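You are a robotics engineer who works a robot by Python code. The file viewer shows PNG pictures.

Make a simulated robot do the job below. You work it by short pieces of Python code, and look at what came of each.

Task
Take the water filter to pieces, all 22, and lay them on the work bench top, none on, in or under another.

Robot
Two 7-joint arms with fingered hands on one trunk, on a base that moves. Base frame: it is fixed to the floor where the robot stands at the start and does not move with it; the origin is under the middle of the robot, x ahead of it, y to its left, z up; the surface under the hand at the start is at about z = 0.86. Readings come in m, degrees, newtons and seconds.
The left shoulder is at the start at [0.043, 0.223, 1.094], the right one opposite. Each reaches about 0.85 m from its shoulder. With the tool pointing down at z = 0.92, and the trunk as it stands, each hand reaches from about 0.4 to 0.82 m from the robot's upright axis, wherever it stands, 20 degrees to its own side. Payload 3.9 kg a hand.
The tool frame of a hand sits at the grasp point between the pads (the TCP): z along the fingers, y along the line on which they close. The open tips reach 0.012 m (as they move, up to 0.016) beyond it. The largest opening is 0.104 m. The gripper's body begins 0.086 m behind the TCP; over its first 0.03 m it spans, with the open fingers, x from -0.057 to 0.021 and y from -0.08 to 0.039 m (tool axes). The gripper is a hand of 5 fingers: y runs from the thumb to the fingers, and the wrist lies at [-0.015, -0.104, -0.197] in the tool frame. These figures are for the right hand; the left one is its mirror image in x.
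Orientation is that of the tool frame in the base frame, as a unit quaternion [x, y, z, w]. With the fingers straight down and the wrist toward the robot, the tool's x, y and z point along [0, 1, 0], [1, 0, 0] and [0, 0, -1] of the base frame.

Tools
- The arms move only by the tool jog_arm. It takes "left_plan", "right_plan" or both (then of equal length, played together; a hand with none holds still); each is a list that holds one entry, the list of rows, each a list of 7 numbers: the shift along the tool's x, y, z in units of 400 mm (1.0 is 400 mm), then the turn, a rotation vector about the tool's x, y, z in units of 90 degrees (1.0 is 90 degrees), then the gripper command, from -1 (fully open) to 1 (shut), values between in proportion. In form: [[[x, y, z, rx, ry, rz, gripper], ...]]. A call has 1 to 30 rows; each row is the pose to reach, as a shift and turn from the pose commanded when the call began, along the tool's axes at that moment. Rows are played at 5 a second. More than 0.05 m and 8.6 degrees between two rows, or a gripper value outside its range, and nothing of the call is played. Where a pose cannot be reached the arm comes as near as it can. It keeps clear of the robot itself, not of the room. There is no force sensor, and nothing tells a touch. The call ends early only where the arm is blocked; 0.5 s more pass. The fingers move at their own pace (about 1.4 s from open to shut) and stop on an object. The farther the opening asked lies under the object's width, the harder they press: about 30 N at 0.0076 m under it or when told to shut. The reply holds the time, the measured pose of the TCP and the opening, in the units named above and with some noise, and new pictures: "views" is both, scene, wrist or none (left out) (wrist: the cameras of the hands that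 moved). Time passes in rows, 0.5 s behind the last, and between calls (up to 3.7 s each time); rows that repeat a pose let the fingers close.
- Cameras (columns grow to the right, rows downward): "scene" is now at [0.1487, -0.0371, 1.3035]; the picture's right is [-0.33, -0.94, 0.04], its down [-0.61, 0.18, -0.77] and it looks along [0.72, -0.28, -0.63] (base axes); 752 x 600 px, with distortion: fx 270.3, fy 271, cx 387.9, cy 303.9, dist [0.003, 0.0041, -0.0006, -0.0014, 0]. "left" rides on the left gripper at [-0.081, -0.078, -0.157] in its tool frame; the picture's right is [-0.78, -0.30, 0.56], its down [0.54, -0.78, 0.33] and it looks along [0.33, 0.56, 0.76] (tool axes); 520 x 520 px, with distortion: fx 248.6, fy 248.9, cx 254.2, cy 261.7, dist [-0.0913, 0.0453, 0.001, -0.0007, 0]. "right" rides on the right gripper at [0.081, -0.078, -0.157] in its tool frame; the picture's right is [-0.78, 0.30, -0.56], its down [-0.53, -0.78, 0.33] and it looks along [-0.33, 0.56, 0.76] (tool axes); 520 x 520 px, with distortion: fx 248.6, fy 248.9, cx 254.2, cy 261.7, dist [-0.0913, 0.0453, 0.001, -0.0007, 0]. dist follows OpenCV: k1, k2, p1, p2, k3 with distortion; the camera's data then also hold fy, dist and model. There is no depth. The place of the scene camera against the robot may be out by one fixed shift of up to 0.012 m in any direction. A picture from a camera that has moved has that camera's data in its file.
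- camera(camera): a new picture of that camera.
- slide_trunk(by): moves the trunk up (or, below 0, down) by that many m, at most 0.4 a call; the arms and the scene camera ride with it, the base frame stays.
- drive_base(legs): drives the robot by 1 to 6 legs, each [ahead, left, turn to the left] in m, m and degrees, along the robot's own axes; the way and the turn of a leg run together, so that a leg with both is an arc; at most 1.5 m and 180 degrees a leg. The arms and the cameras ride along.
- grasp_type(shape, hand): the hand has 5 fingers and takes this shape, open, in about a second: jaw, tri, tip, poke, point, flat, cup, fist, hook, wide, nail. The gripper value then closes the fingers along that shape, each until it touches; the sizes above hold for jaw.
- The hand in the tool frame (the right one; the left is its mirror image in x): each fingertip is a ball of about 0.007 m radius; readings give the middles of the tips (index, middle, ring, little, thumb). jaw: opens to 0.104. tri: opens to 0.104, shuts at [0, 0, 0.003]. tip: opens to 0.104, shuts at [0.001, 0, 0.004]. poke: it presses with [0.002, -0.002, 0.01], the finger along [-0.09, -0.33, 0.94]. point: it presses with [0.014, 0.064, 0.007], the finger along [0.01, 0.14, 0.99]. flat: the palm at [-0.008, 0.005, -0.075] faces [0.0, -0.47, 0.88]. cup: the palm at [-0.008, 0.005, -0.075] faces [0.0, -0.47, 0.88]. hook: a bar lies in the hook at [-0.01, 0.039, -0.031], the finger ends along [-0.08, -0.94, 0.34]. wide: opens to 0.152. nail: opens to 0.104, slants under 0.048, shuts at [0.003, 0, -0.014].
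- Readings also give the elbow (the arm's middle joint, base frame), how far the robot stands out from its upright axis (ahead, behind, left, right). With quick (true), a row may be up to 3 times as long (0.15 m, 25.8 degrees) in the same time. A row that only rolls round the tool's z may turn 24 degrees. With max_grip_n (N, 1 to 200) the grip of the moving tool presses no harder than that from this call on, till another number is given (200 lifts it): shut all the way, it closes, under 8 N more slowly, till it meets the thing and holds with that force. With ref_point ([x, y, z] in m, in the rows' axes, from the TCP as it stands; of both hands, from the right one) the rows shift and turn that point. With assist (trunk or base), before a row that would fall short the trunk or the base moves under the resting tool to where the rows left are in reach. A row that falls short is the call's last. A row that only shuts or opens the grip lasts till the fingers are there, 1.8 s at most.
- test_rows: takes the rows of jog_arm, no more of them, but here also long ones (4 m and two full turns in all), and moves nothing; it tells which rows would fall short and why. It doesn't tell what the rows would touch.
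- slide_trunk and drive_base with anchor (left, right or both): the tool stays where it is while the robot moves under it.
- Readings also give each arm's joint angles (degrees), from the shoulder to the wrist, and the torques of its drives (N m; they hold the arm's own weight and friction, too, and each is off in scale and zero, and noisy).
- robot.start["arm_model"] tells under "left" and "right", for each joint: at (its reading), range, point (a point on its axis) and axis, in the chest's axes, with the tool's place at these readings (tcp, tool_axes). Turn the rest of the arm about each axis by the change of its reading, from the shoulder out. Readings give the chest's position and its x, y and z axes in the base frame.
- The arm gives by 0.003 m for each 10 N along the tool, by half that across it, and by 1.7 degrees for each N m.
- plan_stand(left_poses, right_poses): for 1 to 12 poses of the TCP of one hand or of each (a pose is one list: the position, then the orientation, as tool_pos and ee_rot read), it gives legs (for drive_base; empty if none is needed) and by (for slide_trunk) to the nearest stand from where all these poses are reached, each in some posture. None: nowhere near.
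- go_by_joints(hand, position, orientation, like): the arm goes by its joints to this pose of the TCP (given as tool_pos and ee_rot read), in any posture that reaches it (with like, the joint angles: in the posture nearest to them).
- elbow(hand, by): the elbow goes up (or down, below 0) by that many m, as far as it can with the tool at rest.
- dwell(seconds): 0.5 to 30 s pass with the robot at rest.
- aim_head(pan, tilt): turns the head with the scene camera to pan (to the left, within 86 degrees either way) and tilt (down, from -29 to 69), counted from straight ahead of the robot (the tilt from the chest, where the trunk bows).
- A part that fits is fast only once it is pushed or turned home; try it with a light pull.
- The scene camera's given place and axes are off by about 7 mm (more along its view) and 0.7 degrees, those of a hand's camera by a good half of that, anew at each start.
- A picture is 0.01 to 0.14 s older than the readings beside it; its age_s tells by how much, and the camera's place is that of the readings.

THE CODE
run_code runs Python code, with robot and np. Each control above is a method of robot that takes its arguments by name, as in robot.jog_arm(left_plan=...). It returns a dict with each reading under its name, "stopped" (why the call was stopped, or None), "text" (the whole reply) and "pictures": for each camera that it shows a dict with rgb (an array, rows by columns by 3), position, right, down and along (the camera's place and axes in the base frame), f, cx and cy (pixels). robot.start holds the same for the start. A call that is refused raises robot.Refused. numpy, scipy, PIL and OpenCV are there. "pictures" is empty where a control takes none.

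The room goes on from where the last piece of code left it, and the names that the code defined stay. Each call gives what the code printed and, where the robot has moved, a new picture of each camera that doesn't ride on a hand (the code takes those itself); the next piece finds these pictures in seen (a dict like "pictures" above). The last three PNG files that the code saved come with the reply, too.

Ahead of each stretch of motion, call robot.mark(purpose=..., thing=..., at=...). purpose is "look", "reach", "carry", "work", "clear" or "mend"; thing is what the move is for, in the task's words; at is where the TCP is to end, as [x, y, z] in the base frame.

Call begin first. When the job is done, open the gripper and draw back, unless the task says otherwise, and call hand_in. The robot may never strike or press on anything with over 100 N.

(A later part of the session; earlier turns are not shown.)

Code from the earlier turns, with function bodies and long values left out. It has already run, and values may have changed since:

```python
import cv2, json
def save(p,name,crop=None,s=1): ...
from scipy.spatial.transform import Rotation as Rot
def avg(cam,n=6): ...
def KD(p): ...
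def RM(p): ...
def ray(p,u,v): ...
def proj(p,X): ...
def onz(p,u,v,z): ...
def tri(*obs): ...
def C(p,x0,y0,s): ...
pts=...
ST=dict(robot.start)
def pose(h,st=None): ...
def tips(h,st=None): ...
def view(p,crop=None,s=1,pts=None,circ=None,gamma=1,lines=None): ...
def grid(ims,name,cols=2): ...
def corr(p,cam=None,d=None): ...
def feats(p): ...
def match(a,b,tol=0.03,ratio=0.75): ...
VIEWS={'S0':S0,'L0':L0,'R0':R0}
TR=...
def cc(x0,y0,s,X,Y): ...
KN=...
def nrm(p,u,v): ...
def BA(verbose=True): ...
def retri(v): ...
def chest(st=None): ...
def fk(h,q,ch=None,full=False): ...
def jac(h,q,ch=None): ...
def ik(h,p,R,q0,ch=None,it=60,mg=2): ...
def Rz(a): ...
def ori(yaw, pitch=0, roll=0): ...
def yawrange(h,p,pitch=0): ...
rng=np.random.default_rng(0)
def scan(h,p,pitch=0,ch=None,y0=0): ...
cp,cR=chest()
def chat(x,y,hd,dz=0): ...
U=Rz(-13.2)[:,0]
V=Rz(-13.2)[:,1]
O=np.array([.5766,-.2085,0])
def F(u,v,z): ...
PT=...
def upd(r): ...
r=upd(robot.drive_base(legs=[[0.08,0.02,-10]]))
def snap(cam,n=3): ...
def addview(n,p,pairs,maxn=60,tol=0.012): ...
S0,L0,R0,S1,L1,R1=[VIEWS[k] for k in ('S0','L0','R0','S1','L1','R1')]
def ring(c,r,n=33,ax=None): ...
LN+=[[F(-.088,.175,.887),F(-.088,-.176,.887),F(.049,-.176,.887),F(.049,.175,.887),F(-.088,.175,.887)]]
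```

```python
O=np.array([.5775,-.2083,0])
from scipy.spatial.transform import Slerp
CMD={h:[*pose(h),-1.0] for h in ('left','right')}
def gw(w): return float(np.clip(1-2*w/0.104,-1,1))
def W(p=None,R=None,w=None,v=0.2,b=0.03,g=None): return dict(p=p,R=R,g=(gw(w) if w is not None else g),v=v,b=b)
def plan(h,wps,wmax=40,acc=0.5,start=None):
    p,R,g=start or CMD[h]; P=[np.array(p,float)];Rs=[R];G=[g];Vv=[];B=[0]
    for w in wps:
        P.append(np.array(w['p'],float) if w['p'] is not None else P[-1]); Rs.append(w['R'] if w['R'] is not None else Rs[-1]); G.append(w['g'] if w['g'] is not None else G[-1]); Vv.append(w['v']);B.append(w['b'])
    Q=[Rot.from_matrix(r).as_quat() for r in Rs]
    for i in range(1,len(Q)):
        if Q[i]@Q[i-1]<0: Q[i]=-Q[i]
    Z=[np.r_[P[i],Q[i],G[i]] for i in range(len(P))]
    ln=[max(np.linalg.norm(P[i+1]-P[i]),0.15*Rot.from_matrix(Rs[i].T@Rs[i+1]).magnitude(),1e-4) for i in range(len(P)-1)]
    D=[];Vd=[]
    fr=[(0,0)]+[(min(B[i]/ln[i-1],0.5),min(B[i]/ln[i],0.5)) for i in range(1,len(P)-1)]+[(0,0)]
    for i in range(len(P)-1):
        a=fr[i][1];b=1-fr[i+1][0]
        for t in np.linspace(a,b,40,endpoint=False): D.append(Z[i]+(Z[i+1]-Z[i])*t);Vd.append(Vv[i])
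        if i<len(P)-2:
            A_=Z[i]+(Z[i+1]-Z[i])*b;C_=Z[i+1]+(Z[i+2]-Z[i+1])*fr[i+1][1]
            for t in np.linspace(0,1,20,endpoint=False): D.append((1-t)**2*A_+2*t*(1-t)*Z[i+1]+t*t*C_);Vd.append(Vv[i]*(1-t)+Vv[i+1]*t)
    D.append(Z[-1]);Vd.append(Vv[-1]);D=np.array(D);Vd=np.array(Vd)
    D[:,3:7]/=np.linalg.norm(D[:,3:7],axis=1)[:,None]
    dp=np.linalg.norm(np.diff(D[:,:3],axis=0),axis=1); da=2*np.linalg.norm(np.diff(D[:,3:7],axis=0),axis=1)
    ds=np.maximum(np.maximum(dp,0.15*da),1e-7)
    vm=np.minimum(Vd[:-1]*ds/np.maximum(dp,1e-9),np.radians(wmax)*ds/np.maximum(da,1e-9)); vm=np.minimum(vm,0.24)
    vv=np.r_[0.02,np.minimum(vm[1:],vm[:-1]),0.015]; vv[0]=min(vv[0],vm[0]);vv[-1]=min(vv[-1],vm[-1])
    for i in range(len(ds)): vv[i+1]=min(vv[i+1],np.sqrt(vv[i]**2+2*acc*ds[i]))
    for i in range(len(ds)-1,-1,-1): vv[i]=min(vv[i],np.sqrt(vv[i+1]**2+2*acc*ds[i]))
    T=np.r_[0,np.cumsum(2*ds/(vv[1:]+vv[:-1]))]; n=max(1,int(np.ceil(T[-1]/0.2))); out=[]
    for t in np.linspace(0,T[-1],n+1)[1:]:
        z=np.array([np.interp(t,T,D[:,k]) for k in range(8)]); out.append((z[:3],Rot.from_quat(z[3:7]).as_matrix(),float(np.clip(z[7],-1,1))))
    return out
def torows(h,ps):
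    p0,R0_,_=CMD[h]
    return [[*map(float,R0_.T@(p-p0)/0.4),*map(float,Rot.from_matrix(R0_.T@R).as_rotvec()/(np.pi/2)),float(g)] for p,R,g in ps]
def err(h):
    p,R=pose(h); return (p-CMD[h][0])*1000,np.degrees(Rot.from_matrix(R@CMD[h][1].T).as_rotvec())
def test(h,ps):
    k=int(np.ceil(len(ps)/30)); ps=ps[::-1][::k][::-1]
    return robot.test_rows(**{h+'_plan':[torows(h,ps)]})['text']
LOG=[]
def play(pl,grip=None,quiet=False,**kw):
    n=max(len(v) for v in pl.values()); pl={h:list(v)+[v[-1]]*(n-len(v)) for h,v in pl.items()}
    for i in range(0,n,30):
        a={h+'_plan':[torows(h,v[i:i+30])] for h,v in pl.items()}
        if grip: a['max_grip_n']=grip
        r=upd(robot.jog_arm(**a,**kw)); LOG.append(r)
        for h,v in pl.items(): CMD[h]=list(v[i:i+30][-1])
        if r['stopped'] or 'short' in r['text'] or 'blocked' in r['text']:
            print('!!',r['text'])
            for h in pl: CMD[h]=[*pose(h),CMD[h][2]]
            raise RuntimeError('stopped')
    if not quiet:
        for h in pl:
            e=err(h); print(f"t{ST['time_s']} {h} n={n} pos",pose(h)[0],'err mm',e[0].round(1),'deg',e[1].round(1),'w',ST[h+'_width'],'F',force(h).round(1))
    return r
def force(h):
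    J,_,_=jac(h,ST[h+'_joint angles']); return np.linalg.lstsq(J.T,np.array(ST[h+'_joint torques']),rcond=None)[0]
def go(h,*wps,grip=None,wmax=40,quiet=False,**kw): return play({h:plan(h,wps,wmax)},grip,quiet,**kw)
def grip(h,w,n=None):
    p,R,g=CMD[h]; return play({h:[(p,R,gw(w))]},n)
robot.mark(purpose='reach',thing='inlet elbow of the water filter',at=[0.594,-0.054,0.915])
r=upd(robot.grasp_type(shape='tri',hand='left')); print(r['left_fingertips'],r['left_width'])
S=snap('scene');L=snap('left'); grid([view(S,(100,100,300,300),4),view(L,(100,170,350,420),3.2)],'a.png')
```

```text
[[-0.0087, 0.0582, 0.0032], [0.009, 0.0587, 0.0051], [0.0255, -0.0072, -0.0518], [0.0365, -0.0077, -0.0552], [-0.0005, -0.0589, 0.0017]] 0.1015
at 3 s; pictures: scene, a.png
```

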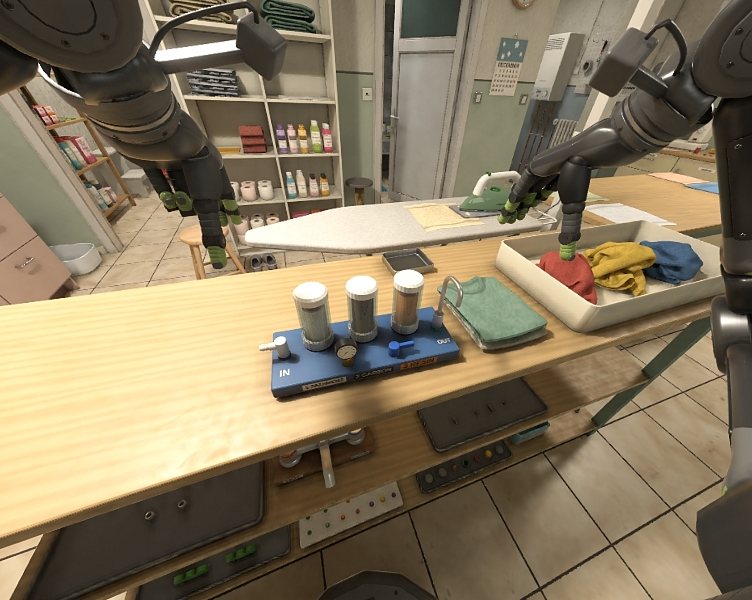

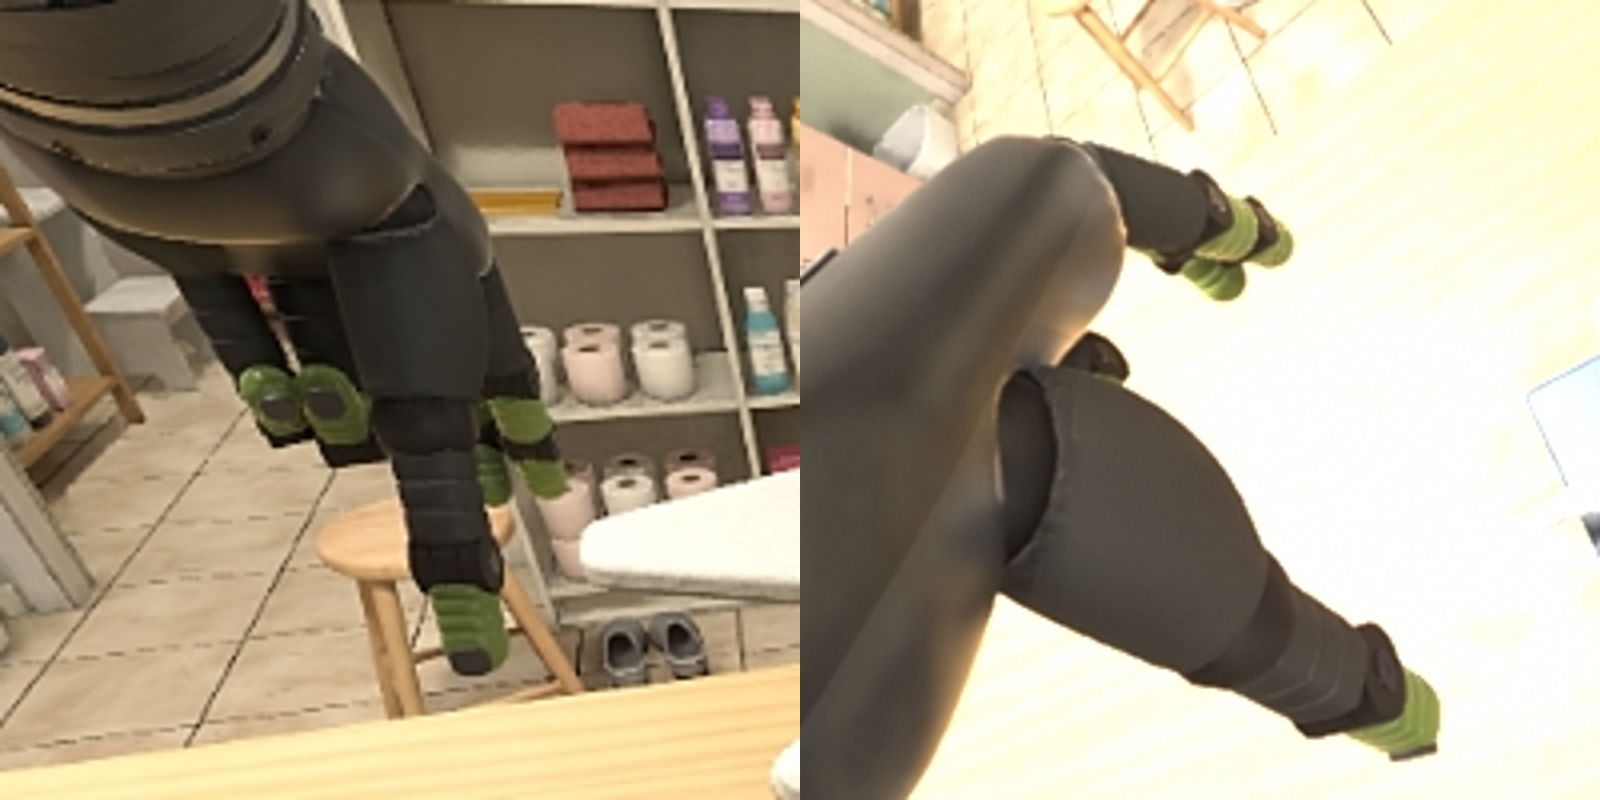

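```python
def feas(h,p,R,seeds=None):
    for q0 in (seeds or [])+[ST[h+'_joint angles'],[70,30,-40,90,-90,60,-100] ]:
        q,e=ik(h,np.array(p),R,q0,it=80,mg=4)
        if e<1e-3: return q
    return None
def table(h,p,yaws,rolls,pitch=0):
    print(h,np.round(p,3),'pitch',pitch,'yaws',list(yaws))
    for ro in rolls:
        sd=[];row=''
        for y in yaws:
            q=feas(h,p,ori(y,pitch,ro),sd); row+=' X' if q is not None else ' .'
            if q is not None: sd=[q]
        print(f'{ro:4d}',row)
print(ori(0,0,45)[:,2])
table('left',F(-.019,.154,.912),range(-90,121,15),range(-75,76,15))
table('left',[.6,.25,.872],range(-90,121,15),range(-75,76,15))
table('right',F(-.019,-.154,.92),range(-135,76,15),range(-75,76,15))
table('right',F(.1,-.1,.872),range(-135,76,15),range(-75,76,15))
table('right',F(0,.26,.872),range(-135,76,15),range(-75,76,15))
```

```text
[ 0.      0.7071 -0.7071]
left [ 0.594 -0.054  0.912] pitch 0 yaws [-90, -75, -60, -45, -30, -15, 0, 15, 30, 45, 60, 75, 90, 105, 120]
 -75  . . . X X X X X . X X X . . .
 -60  . . . X X X X . . X X X X . .
 -45  . . . X X X X X X X X X X X .
 -30  . . . X X X X X X X X X X X X
 -15  . . X X X X X X X X X X X X X
   0  . . X X X X X X X X X X X X X
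  15  . X X X X X X X X X X X X . .
  30  X X X X X X X X X X . . . . .
  45  X X X X X X X X . . . . . . .
  60  . X X X X X X . . . . . . . .
  75  . . X X X . . . . . . . . . .
left [0.6   0.25  0.872] pitch 0 yaws [-90, -75, -60, -45, -30, -15, 0, 15, 30, 45, 60, 75, 90, 105, 120]
 -75  . . . . . X X X X X . . . . .
 -60  . . . . . X X X X X . . X X X
 -45  . . . . . X X X X . . X X X X
 -30  . . . . . X X X X X X X X X X
 -15  . . . . . X X X X X X X X X X
   0  . . . . X X X X X X X X X X X
  15  . . . X X X X X X X X X X X X
  30  . . . X X X X X X X X X X X X
  45  . . X X X X X X X X X X . . .
  60  . . . . X X X X X X . . . . .
  75  . . . . . X X . . . . . . . .
right [ 0.524 -0.354  0.92 ] pitch 0 yaws [-135, -120, -105, -90, -75, -60, -45, -30, -15, 0, 15, 30, 45, 60, 75]
 -75  . . . . . . . X X X X . . . .
 -60  . . . . . X X X X X X . . . .
 -45  . . . . X X X X X X X X X . .
 -30  . . X X X X X X X X X X . . .
 -15  X X X X X X X X X X X X . . .
   0  X X X X X X X X X X X . . . .
  15  X X X X X X X X X X . . . . .
  30  X X X X X X X X X X . . . . .
  45  X X X X X X X X X X . . . . .
  60  X X X X . X X X X X . . . . .
  75  . . . . . X X X X X . . . . .
right [ 0.652 -0.328  0.872] pitch 0 yaws [-135, -120, -105, -90, -75, -60, -45, -30, -15, 0, 15, 30, 45, 60, 75]
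 -75  . . . . . . . X X X X . . . .
 -60  . . . . . . X X X X X . . . .
 -45  . . . . . X X X X X X X X X .
 -30  . . . . X X X X X X X X X . .
 -15  . . X X X X X X X X X . . . .
   0  X X X X X X X X X X X . . . .
  15  X X X X X X X X X X . . . . .
  30  X X X X X X X X X X . . . . .
  45  X X X X X X X X X . . . . . .
  60  X X X X . . X X X X X . . . .
  75  X X X . . X X X X . . . . . .
right [0.637 0.045 0.872] pitch 0 yaws [-135, -120, -105, -90, -75, -60, -45, -30, -15, 0, 15, 30, 45, 60, 75]
 -75  . . . . . . . . . . . . X . .
 -60  . . . . . . . . . . . X X X .
 -45  . . . . . . . . . . X X X X X
 -30  . . . . . . . . . X X X X X X
 -15  . . . . . . . . X X X X X X .
   0  . . . . . . X X X X X X X . .
  15  . . . . . X X X X X X X . . .
  30  . . . . X X X X X X X X . . .
  45  . . . . X X X X X X X X X . .
  60  . . . . X X X . X X X X X . .
  75  . . . . X X . . X X X X . . .
at 3 s; pictures: none, as the robot has not moved
```

```python
p,R=pose('left')
def t2w(h,X,pr=None):
    p,R=pr or pose(h); return p+np.atleast_2d(X)@R.T
X,e=tri((S,188.2,211),(L,193.5,282.5)); print(R.T@(X-p),e)
R_=snap('right')
grid([view(S,(140,150,250,280),7,circ=[(t,0.007) for t in tips('left')]),view(L,(160,220,270,350),7,circ=[(t,0.007) for t in tips('left')],gamma=0.6)],'a.png')
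view(R_,None,2).save('b.png')
view(S,(0,0,376,300),3,gamma=0.6,circ=[(t2w('left',[-.081,-.078,-.157])[0],0.02),(t2w('left',[.015,-.104,-.197])[0],0.05),(t2w('left',[-.081-.33*.02,-.078-.56*.02,-.157-.76*.02])[0],0.03)]).save('c.png')
```

```text
[ 0.0387  0.0427 -0.0171] [0.0005, 0.0005]
at 3 s; pictures: a.png, b.png, c.png
```

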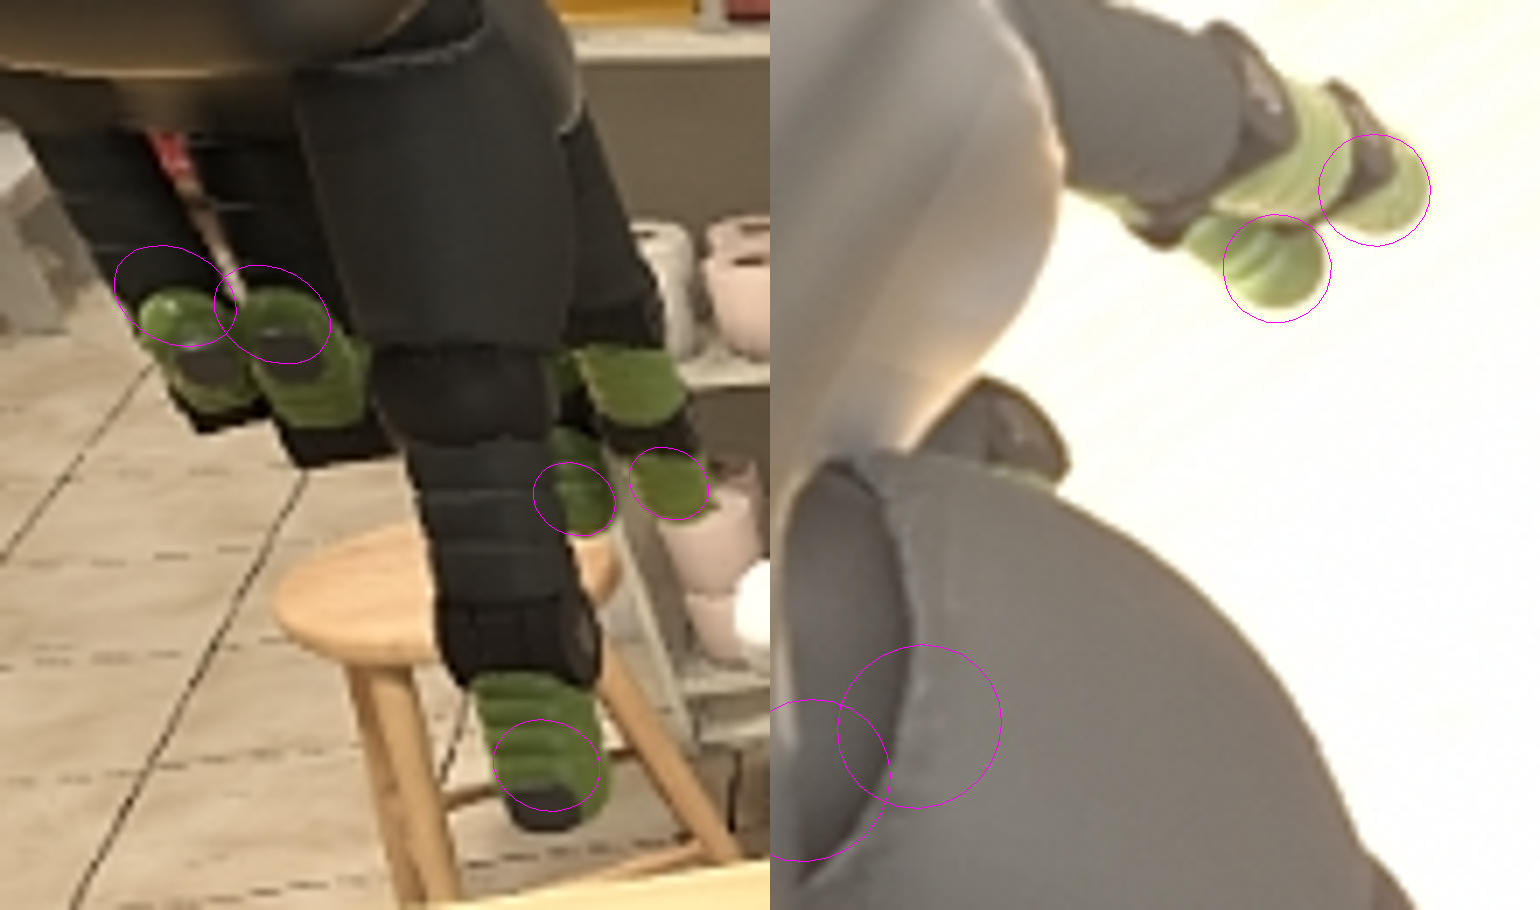

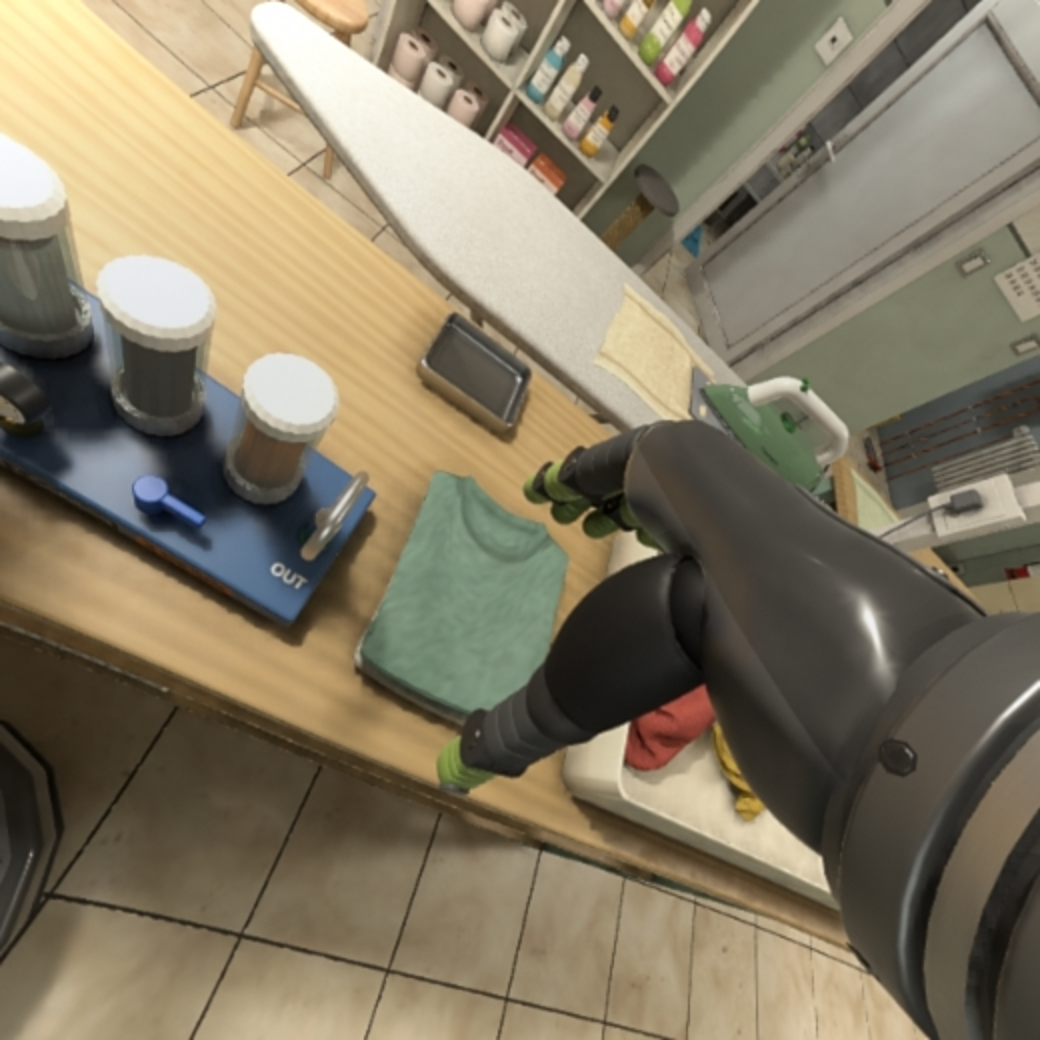

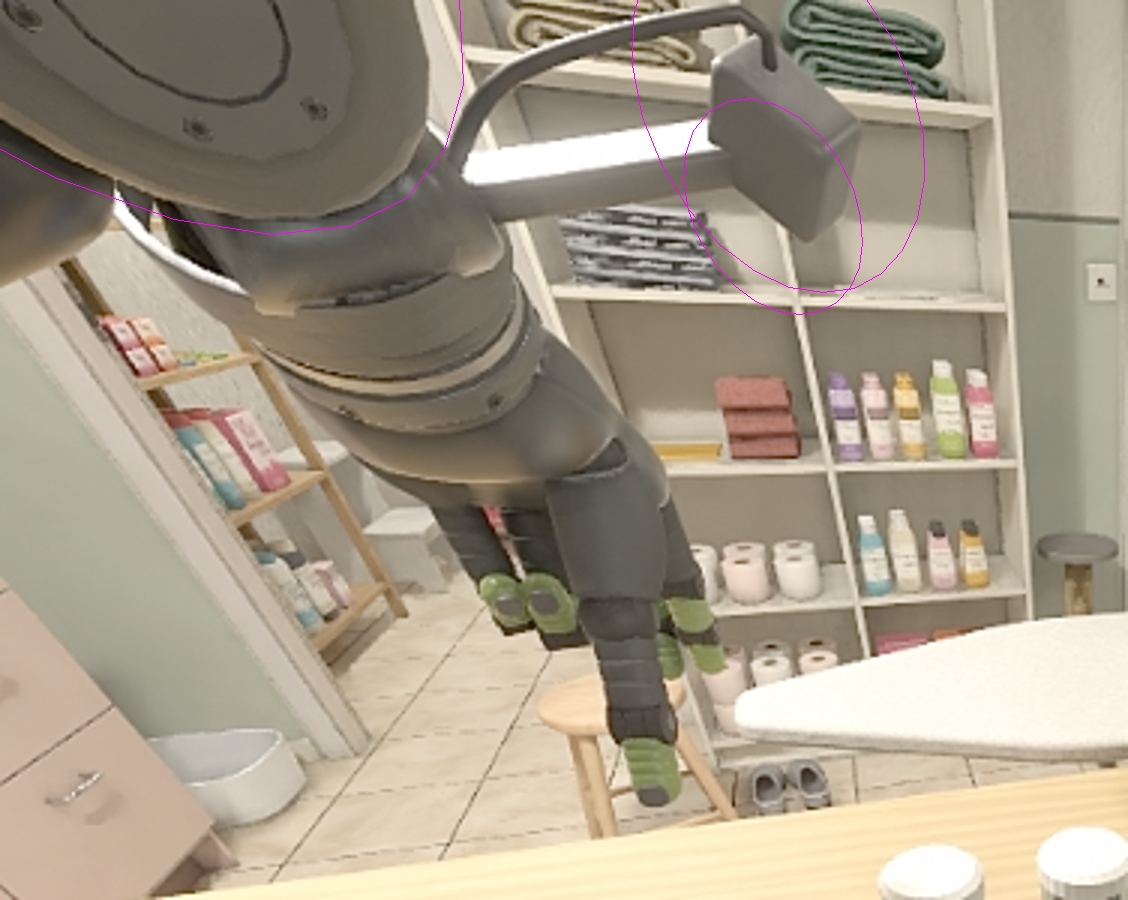

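```python
def ikpath(h,ps):
    q=np.array(ST[h+'_joint angles']);worst=0
    for p,R,g in ps:
        q,e=ik(h,p,R,q); worst=max(worst,e)
    return round(worst,4),q.round(0)
Rg=ori(-13.2,0,-55); Pin=F(-.019,.154,0)
pg=Pin+0.004*V+[0,0,0.912]
ps=plan('left',[W(pg+0.075*V+[0,0,0.09],ori(-13.2,0,-48),w=0.06,b=0.05),W(pg-0.04*Rg[:,2],Rg,w=0.046,v=0.12)])
print(len(ps),ikpath('left',ps),test('left',ps))
play({'left':ps})
S,L,R_=snap('scene'),snap('left'),snap('right')
def around(p,X,half=60,s=6,**k):
    u,v=proj(p,X)[0]; return view(p,(u-half,v-half,u+half,v+half),s,**k)
LN=[ring(Pin+[0,0,.9285],.011),ring(Pin+[0,0,.891],.012)]
grid([around(S,Pin+[0,0,.91],lines=LN),around(L,Pin+[0,0,.91],lines=LN,gamma=2)],'a.png')
```

```text
10 (np.float64(0.0), array([  63.,   51.,  -59.,  112., -113.,   39., -107.])) every row is in reach
left fingertips at the last pose, as now bent (base frame): [[0.657, -0.037, 0.941], [0.66, -0.028, 0.926], [0.609, 0.04, 0.945], [0.61, 0.049, 0.937], [0.545, -0.005, 0.934]]
t5.2 left n=10 pos [ 0.6028 -0.0173  0.9352] err mm [0.2 0.9 0.3] deg [0.  0.1 0.2] w 0.0425 F [12.   2.9 39.5  9.1  3.7 -4.2]
at 5 s; pictures: scene, a.png
```

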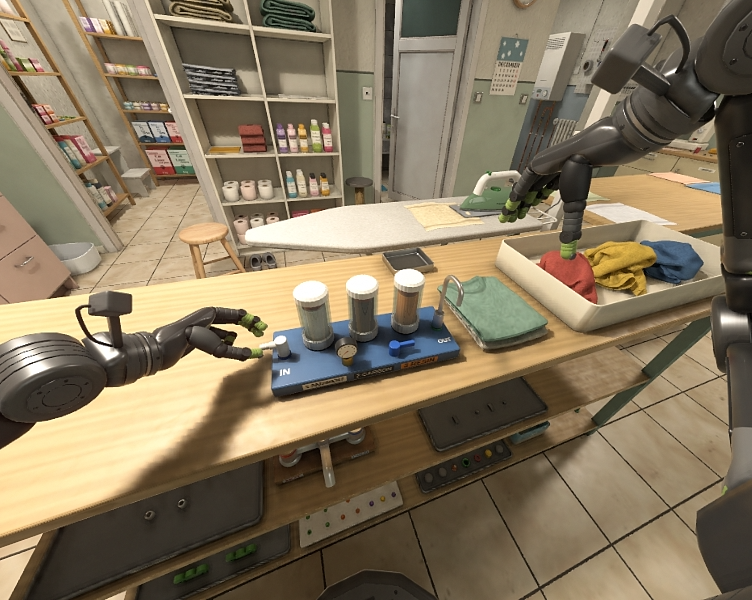

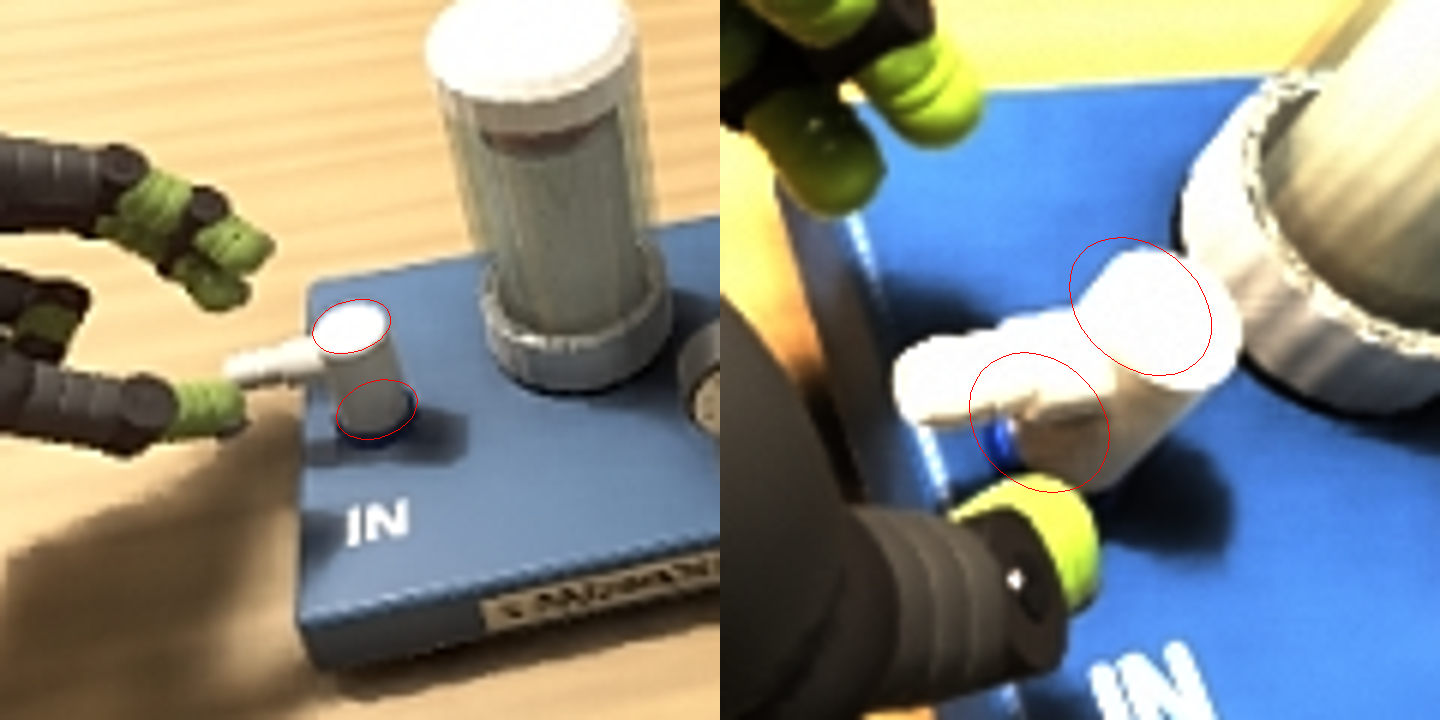

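```python
print(ST['left_fingertips'])
view(L,None,2.5,gamma=1.5,circ=[(t,0.007) for t in tips('left')]).save('a.png')
view(S,(200,280,330,400),9,circ=[(t,0.007) for t in tips('left')]).save('b.png')
view(L1,(310,170,520,390),6,gamma=3,lines=LN).save('c.png')
```

```text
[[-0.0086, 0.0282, 0.0042], [0.0095, 0.0272, 0.003], [0.0252, -0.0078, -0.0559], [0.0365, -0.0076, -0.0634], [0.0001, -0.027, 0.0033]]
at 5 s; pictures: a.png, b.png, c.png
```

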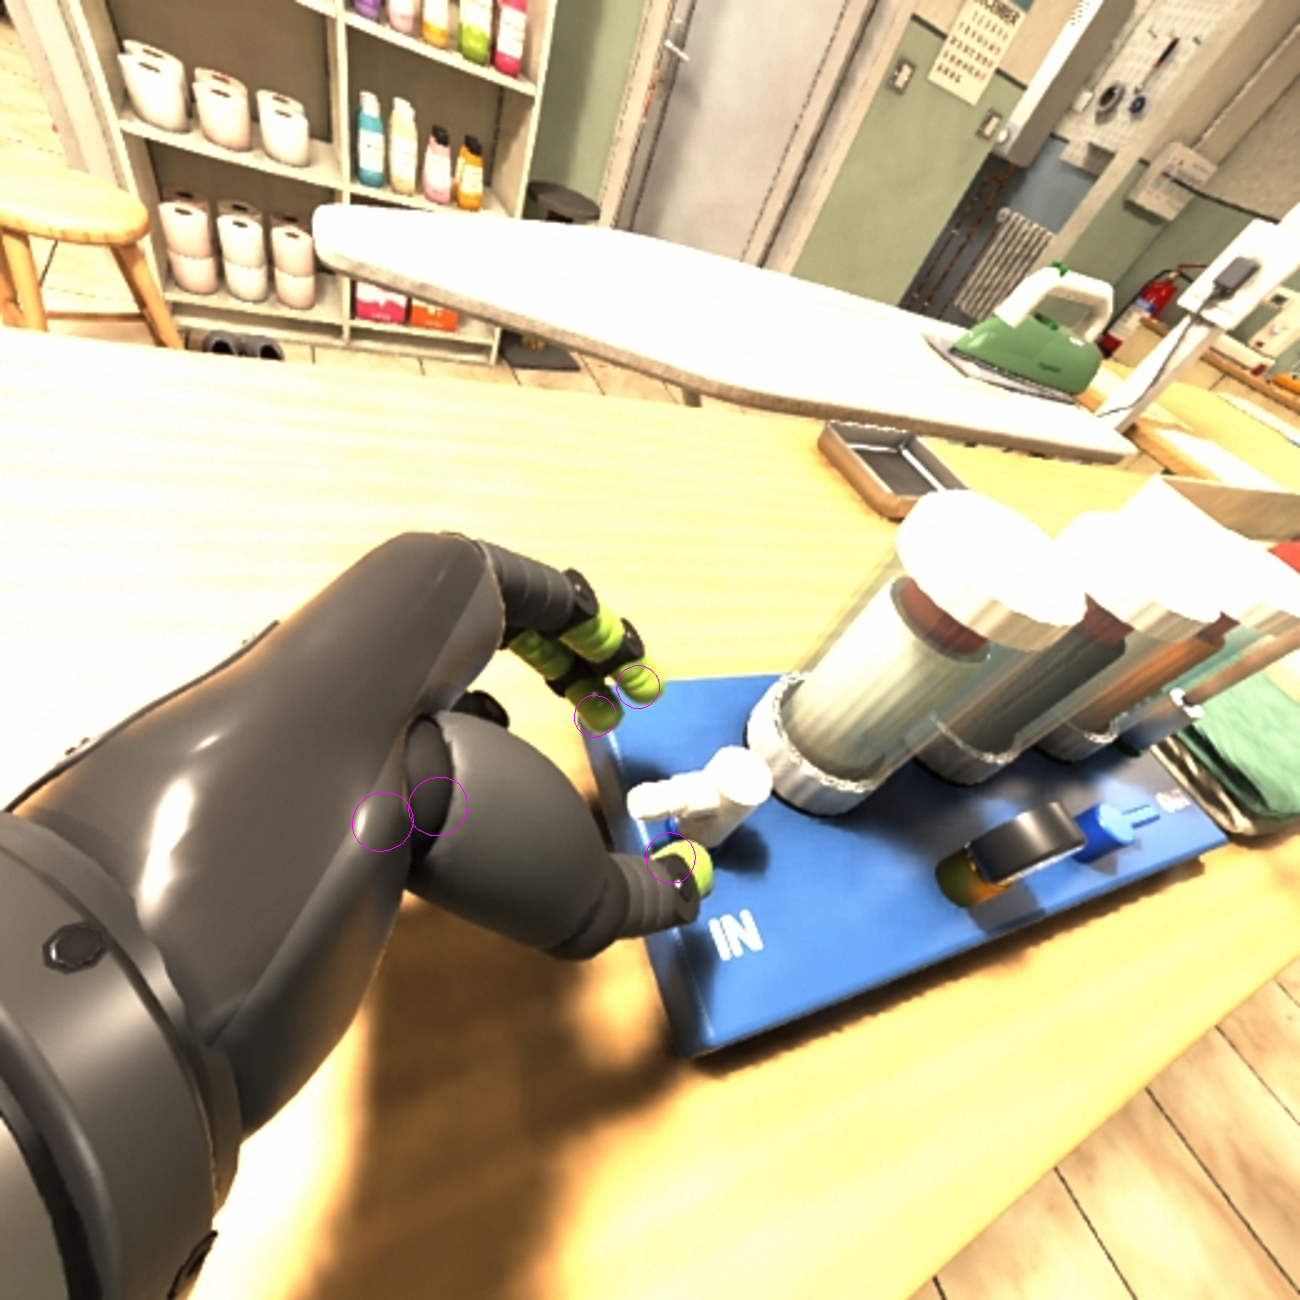

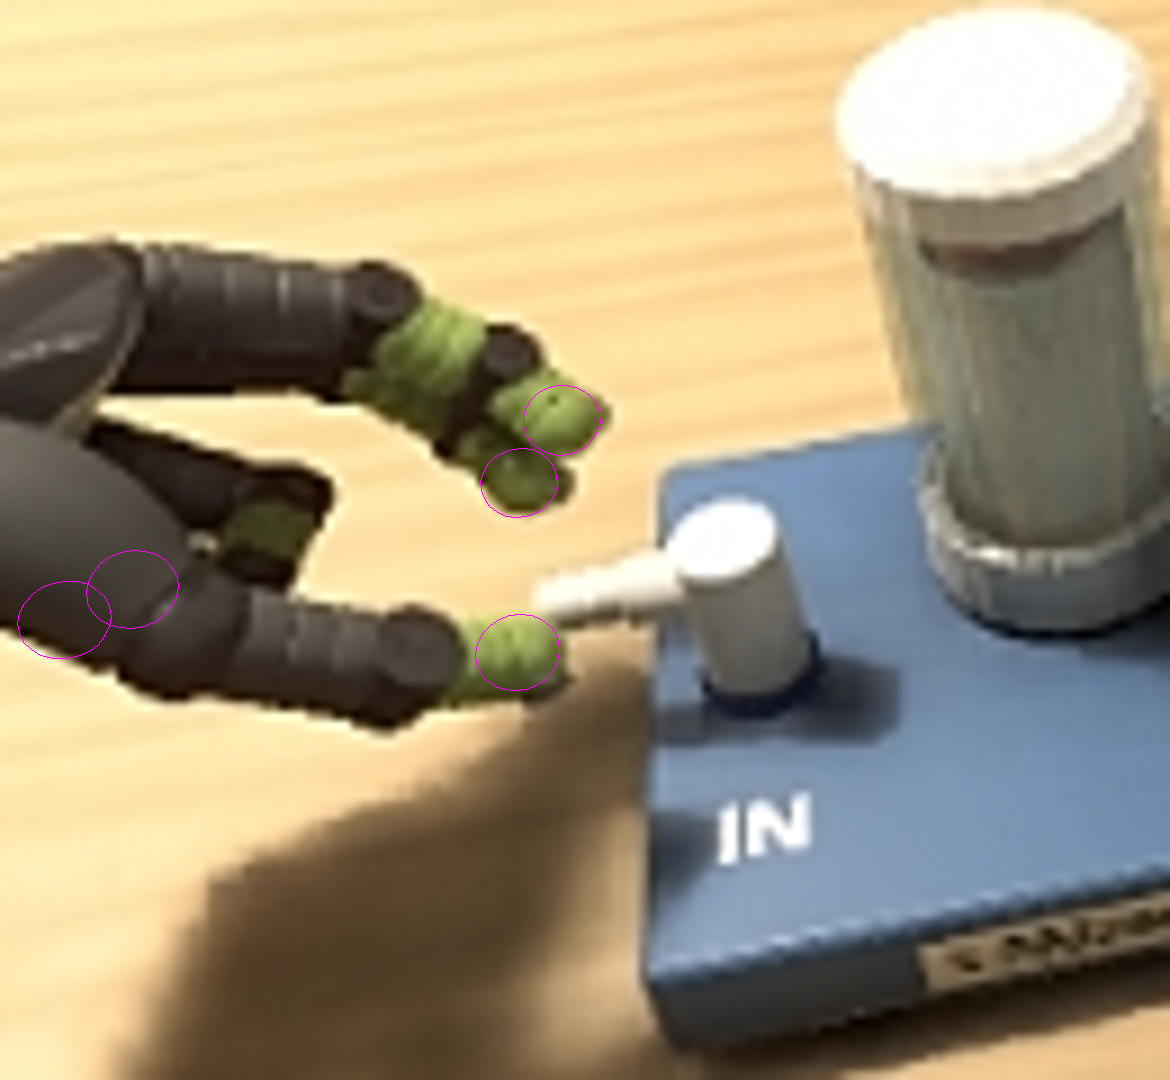

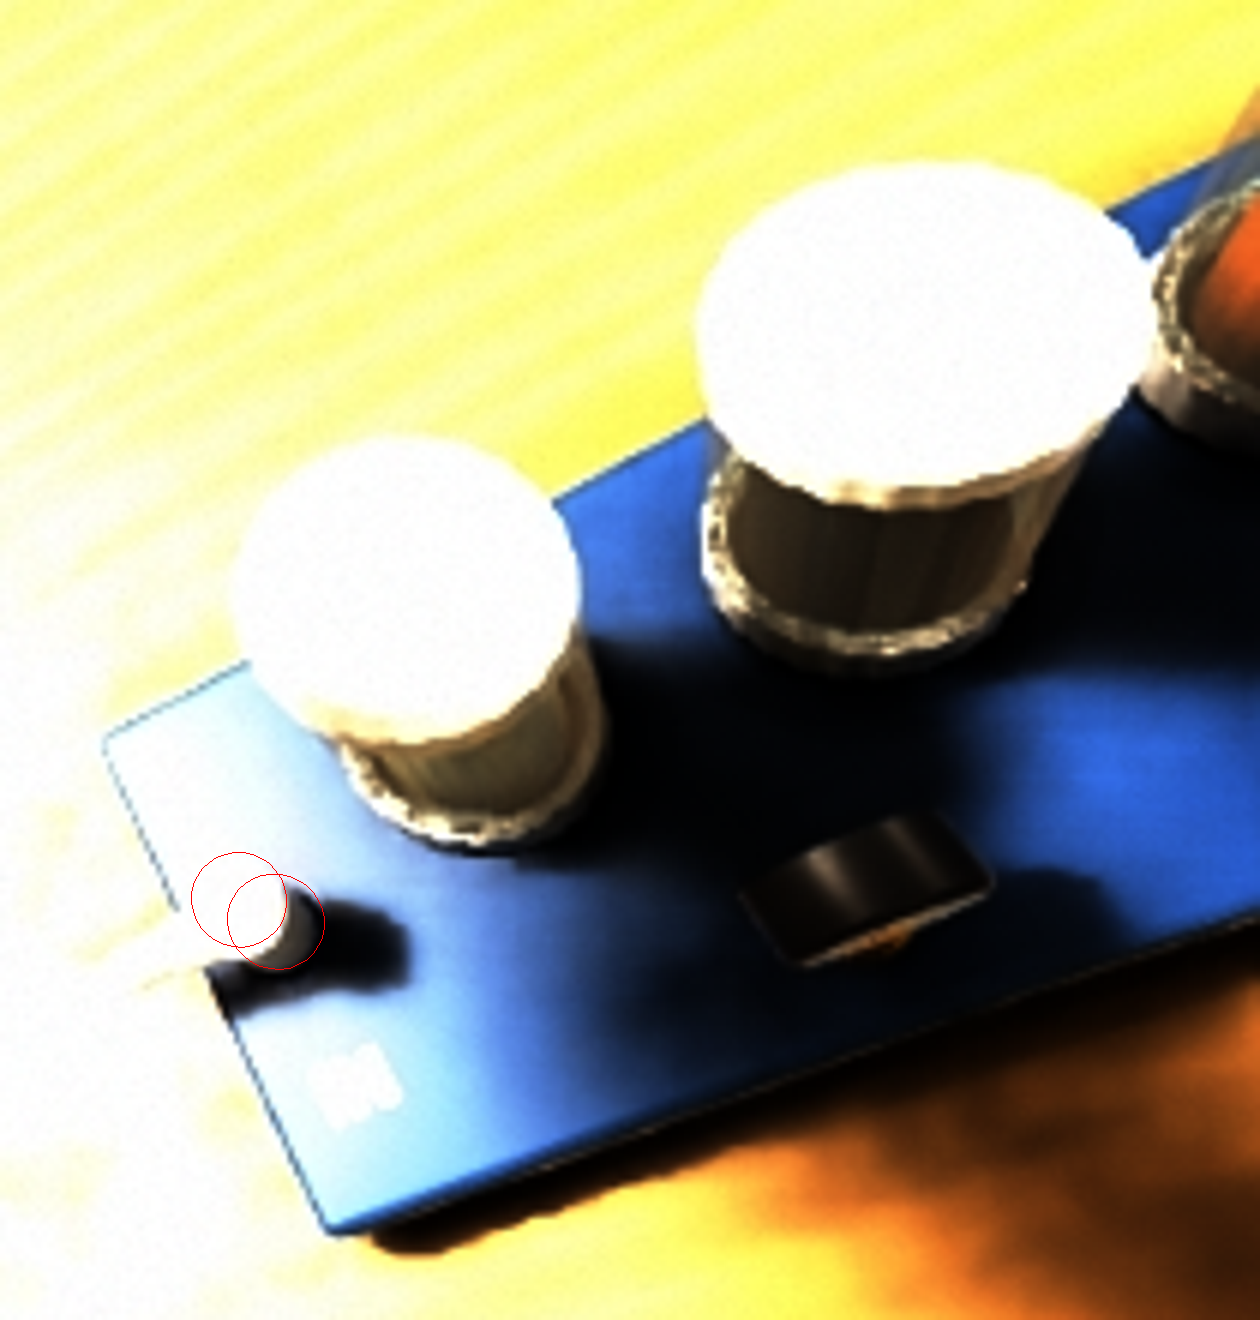

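```python
addview('S2',S,[]);addview('L2',L,['S2','R1','L1','S0'])
keys=[k for k in pts if k not in('barb','spouttip','spouttop','vtip')]
def addobs(k,n,uv): TR[keys.index(k)][0].append((n,*uv))
for k,xy in dict(inlet=(738,776),IN=(736,935),FR=(1227,843),OUT=(1170,803),valve=(1108,822),gauge=(1040,863)).items(): addobs(k,'L2',cc(0,0,2.5,*xy))
for k,xy in dict(inlet=(722,541),IN=(765,828),cap1=(992,95)).items(): addobs(k,'S2',cc(200,280,9,*xy))
addobs('cap1','L1',cc(310,170,6,405,585)); addobs('IN','L1',cc(310,170,6,354,1083)); addobs('cap2','L1',cc(310,170,6,918,328))
t=tips('left')
KN+=[('S2',t[0],cc(200,280,9,566,417),.7),('S2',t[1],cc(200,280,9,526,480),.7),('S2',t[4],cc(200,280,9,522,652),1),
('L2',t[0],cc(0,0,2.5,641,683),1),('L2',t[1],cc(0,0,2.5,600,712),1),('L2',t[4],cc(0,0,2.5,684,866),2)]
X=BA()
for i,k in enumerate(keys): print(k,X[i],((X[i]-O)@U).round(4),((X[i]-O)@V).round(4))
L2=VIEWS['L2'];S2=VIEWS['S2']
grid([around(S2,Pin+[0,0,.91],lines=LN),around(L2,Pin+[0,0,.91],lines=LN,gamma=2,circ=[(t,0.007) for t in tips('left')])],'a.png')
```

```text
L2 S2 22; L2 R1 33; L2 L1 7; L2 S0 10; median 0.15283919164697685 known [0.9 0.3 0.8 0.3 0.9 0.6 0.6 0.6 1.  0.1 0.7 0.4 1.  0.4 0.8 0.5 0.8 0.2
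 1.3 1.5 1.9]
scene [ 0.3787 11.7247 -0.1724] [-0.1322  0.0163 -0.3535]
left [-2.002  -0.0616  6.268 ] [ 0.0227  0.3549 -0.0373]
right [-2.223   1.9173 -2.1518] [-0.2864 -0.3236  0.2903]
cap1 [ 0.5961 -0.1209  1.0153] -0.0018 0.0893
cap2 [ 0.5752 -0.2072  1.0167] -0.0025 0.0005
cap3 [ 0.5555 -0.2939  1.0169] -0.0019 -0.0883
inlet [ 0.5919 -0.0533  0.9294] -0.0213 0.1542
gauge [ 0.5131 -0.1484  0.9308] -0.0764 0.0436
valve [ 0.5017 -0.2374  0.9136] -0.0671 -0.0456
FL [ 0.5296 -0.0181  0.8881] -0.0901 0.1742
FR [ 0.4493 -0.3597  0.8905] -0.0902 -0.1767
BL [ 0.6629 -0.047   0.8867] 0.0463 0.1765
IN [ 0.5518 -0.0443  0.8902] -0.0624 0.1538
OUT [ 0.4822 -0.3462  0.8908] -0.0613 -0.156
at 5 s; pictures: a.png
```

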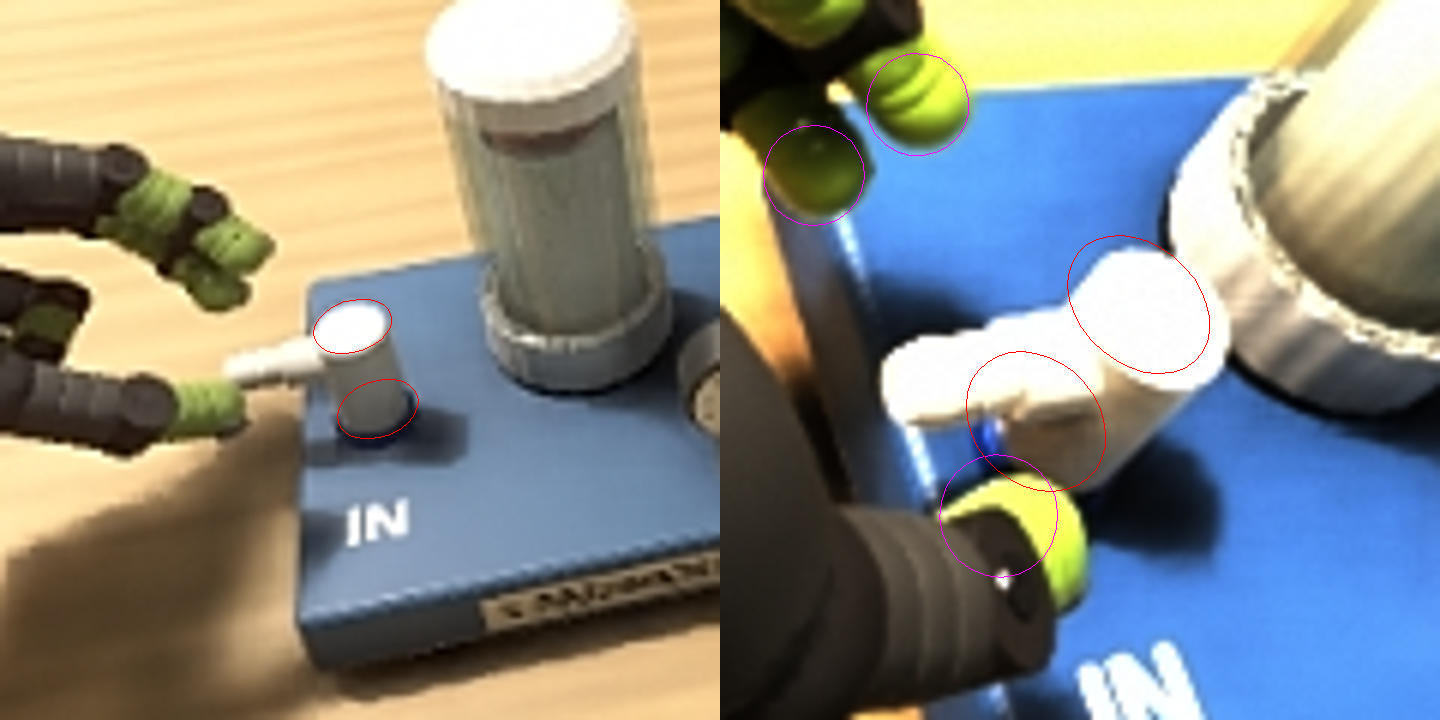

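```python
O=np.array([.5755,-.2075,0]); Pin=F(-.019,.154,0)
pg=Pin+0.0035*V+[0,0,0.9135]
go('left',W(pg,Rg,w=0.042,v=0.08))
grip('left',0.0,20); print(ST['left_fingertips'],ST['left_joint torques'])
robot.mark(purpose='work',thing='inlet elbow of the water filter',at=list(pg+[0,0,0.005]))
go('left',W(pg+[0,0,0.005],v=0.015)); print(ST['left_fingertips'],ST['left_joint torques'])
S,L=snap('scene'),snap('left')
LN=[ring(Pin+[0,0,.9293],.011),ring(Pin+[0,0,.891],.012)]
grid([around(S,Pin+[0,0,.91],lines=LN),around(L,Pin+[0,0,.91],lines=LN,gamma=2)],'a.png')
```

```text
t7.0 left n=3 pos [ 0.5933 -0.0467  0.9144] err mm [0.3 3.1 0.9] deg [0.  0.1 0.2] w 0.0423 F [17.9  5.4 43.   9.9  4.9 -7.7]
t8.6 left n=1 pos [ 0.5943 -0.0485  0.9141] err mm [1.3 1.3 0.6] deg [0.2 0.1 0.2] w 0.0135 F [16.1  4.2 40.5  9.5  4.7 -7.1]
[[-0.0091, 0.0151, 0.0041], [0.0076, 0.013, 0.0052], [0.0256, -0.0071, -0.0548], [0.0363, -0.0075, -0.0621], [-0.0001, -0.0185, 0.0035]] [18.87, 1.31, 5.6, 2.24, -0.03, -0.97, 0.0]
t9.6 left n=2 pos [ 0.5936 -0.0476  0.917 ] err mm [ 0.6  2.2 -1.5] deg [0.5 0.4 0.3] w 0.0105 F [21.4  3.6 54.  10.5  5.2 -8.8]
[[-0.0094, 0.0141, 0.0055], [0.0102, 0.013, 0.0047], [0.0245, -0.0069, -0.0633], [0.0368, -0.0069, -0.0683], [0.0007, -0.0152, 0.0035]] [26.43, 0.38, 9.78, 3.43, -0.22, -3.62, 0.32]
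at 10 s; pictures: scene, a.png
```

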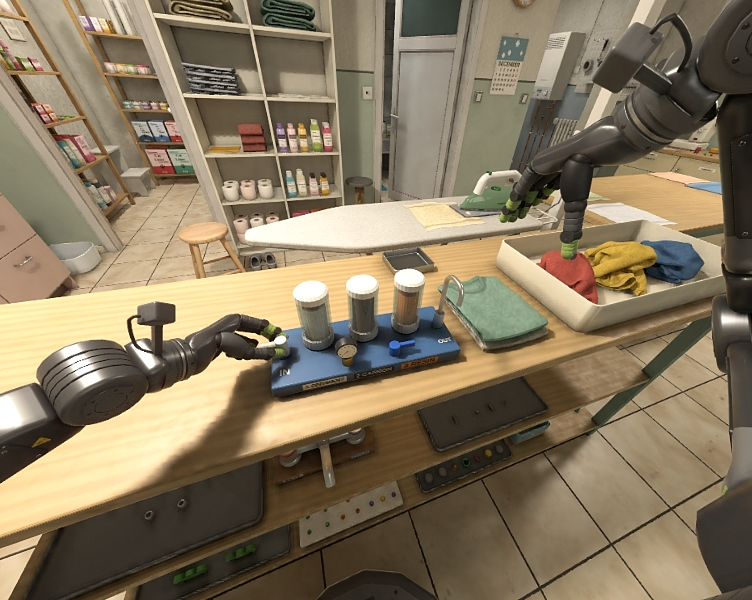

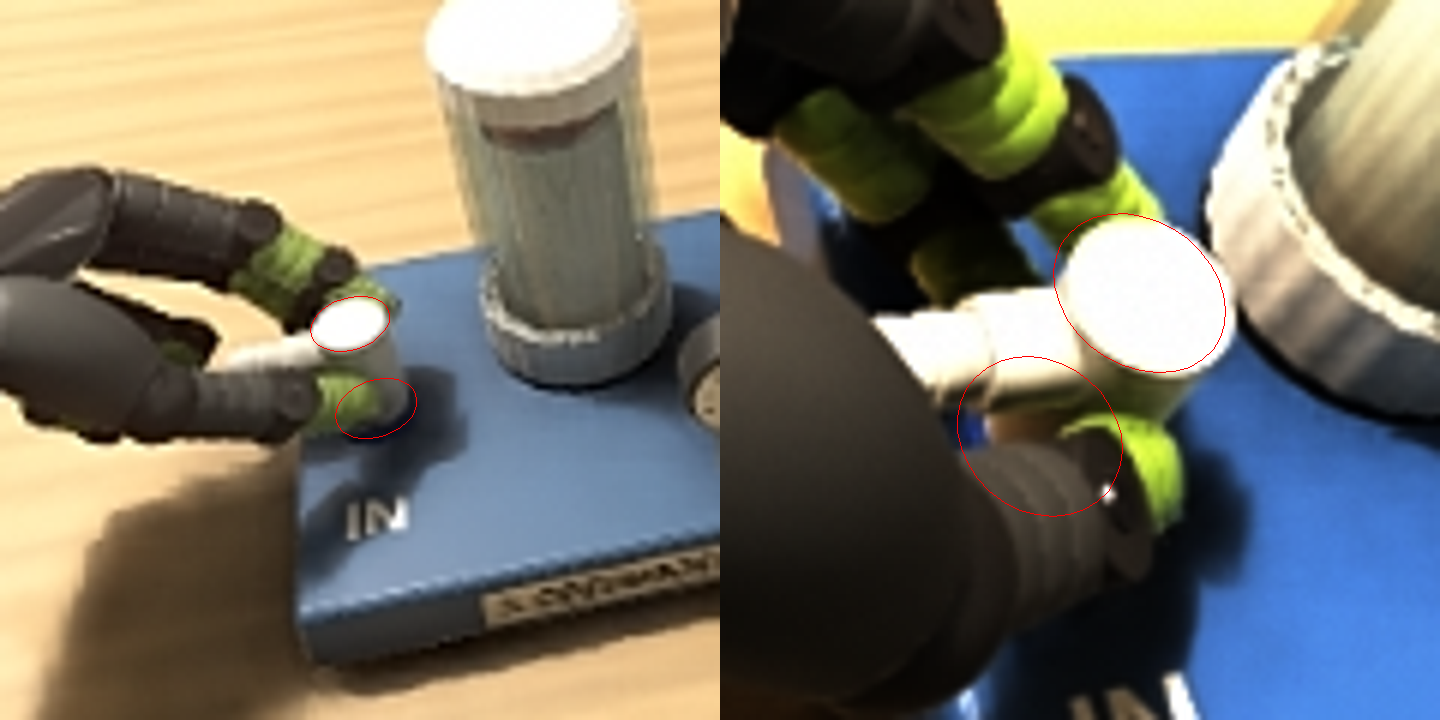

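```python
def gray(p): return cv2.cvtColor(np.clip(p['rgb'],0,255).astype(np.uint8),cv2.COLOR_RGB2GRAY)
def flow(a,b,uvs,win=11):
    uv=np.array(uvs,np.float32).reshape(-1,1,2)
    n,st,e=cv2.calcOpticalFlowPyrLK(gray(a),gray(b),uv,None,winSize=(win,win),maxLevel=1,criteria=(3,50,0.001))
    return (n-uv).reshape(-1,2)
FP={'cap1':F(0,.089,1.015),'cap3':F(0,-.089,1.015),'gauge':F(-.074,.044,.93),'FL':F(-.088,.175,.888),'label1':F(-.089,.09,.877),'OUT':F(-.06,-.155,.889),'inlet':Pin+[0,0,.929],'tray':[.78,-.43,.87],'basket':[.42,-.68,.93]}
def moved(a,b):
    for k,X in FP.items(): print(k,flow(a,b,proj(a,X),21 if 'cap' in k else 11)[0].round(2),end=' ')
    print()
moved(S2,S); print(S['position'],S2['position'])
```

```text
cap1 [ 0.1  -0.05] cap3 [ 0.2  -0.08] gauge [0.11 0.14] FL [-19.29 -13.46] label1 [0.6  0.04] OUT [0.34 0.08] inlet [0.01 0.08] tray [ 0.16 -0.09] basket [ 0.33 -0.17] 
[ 0.2176 -0.046   1.2928] [ 0.2161 -0.0457  1.2932]
at 10 s; pictures: none, as the robot has not moved
```

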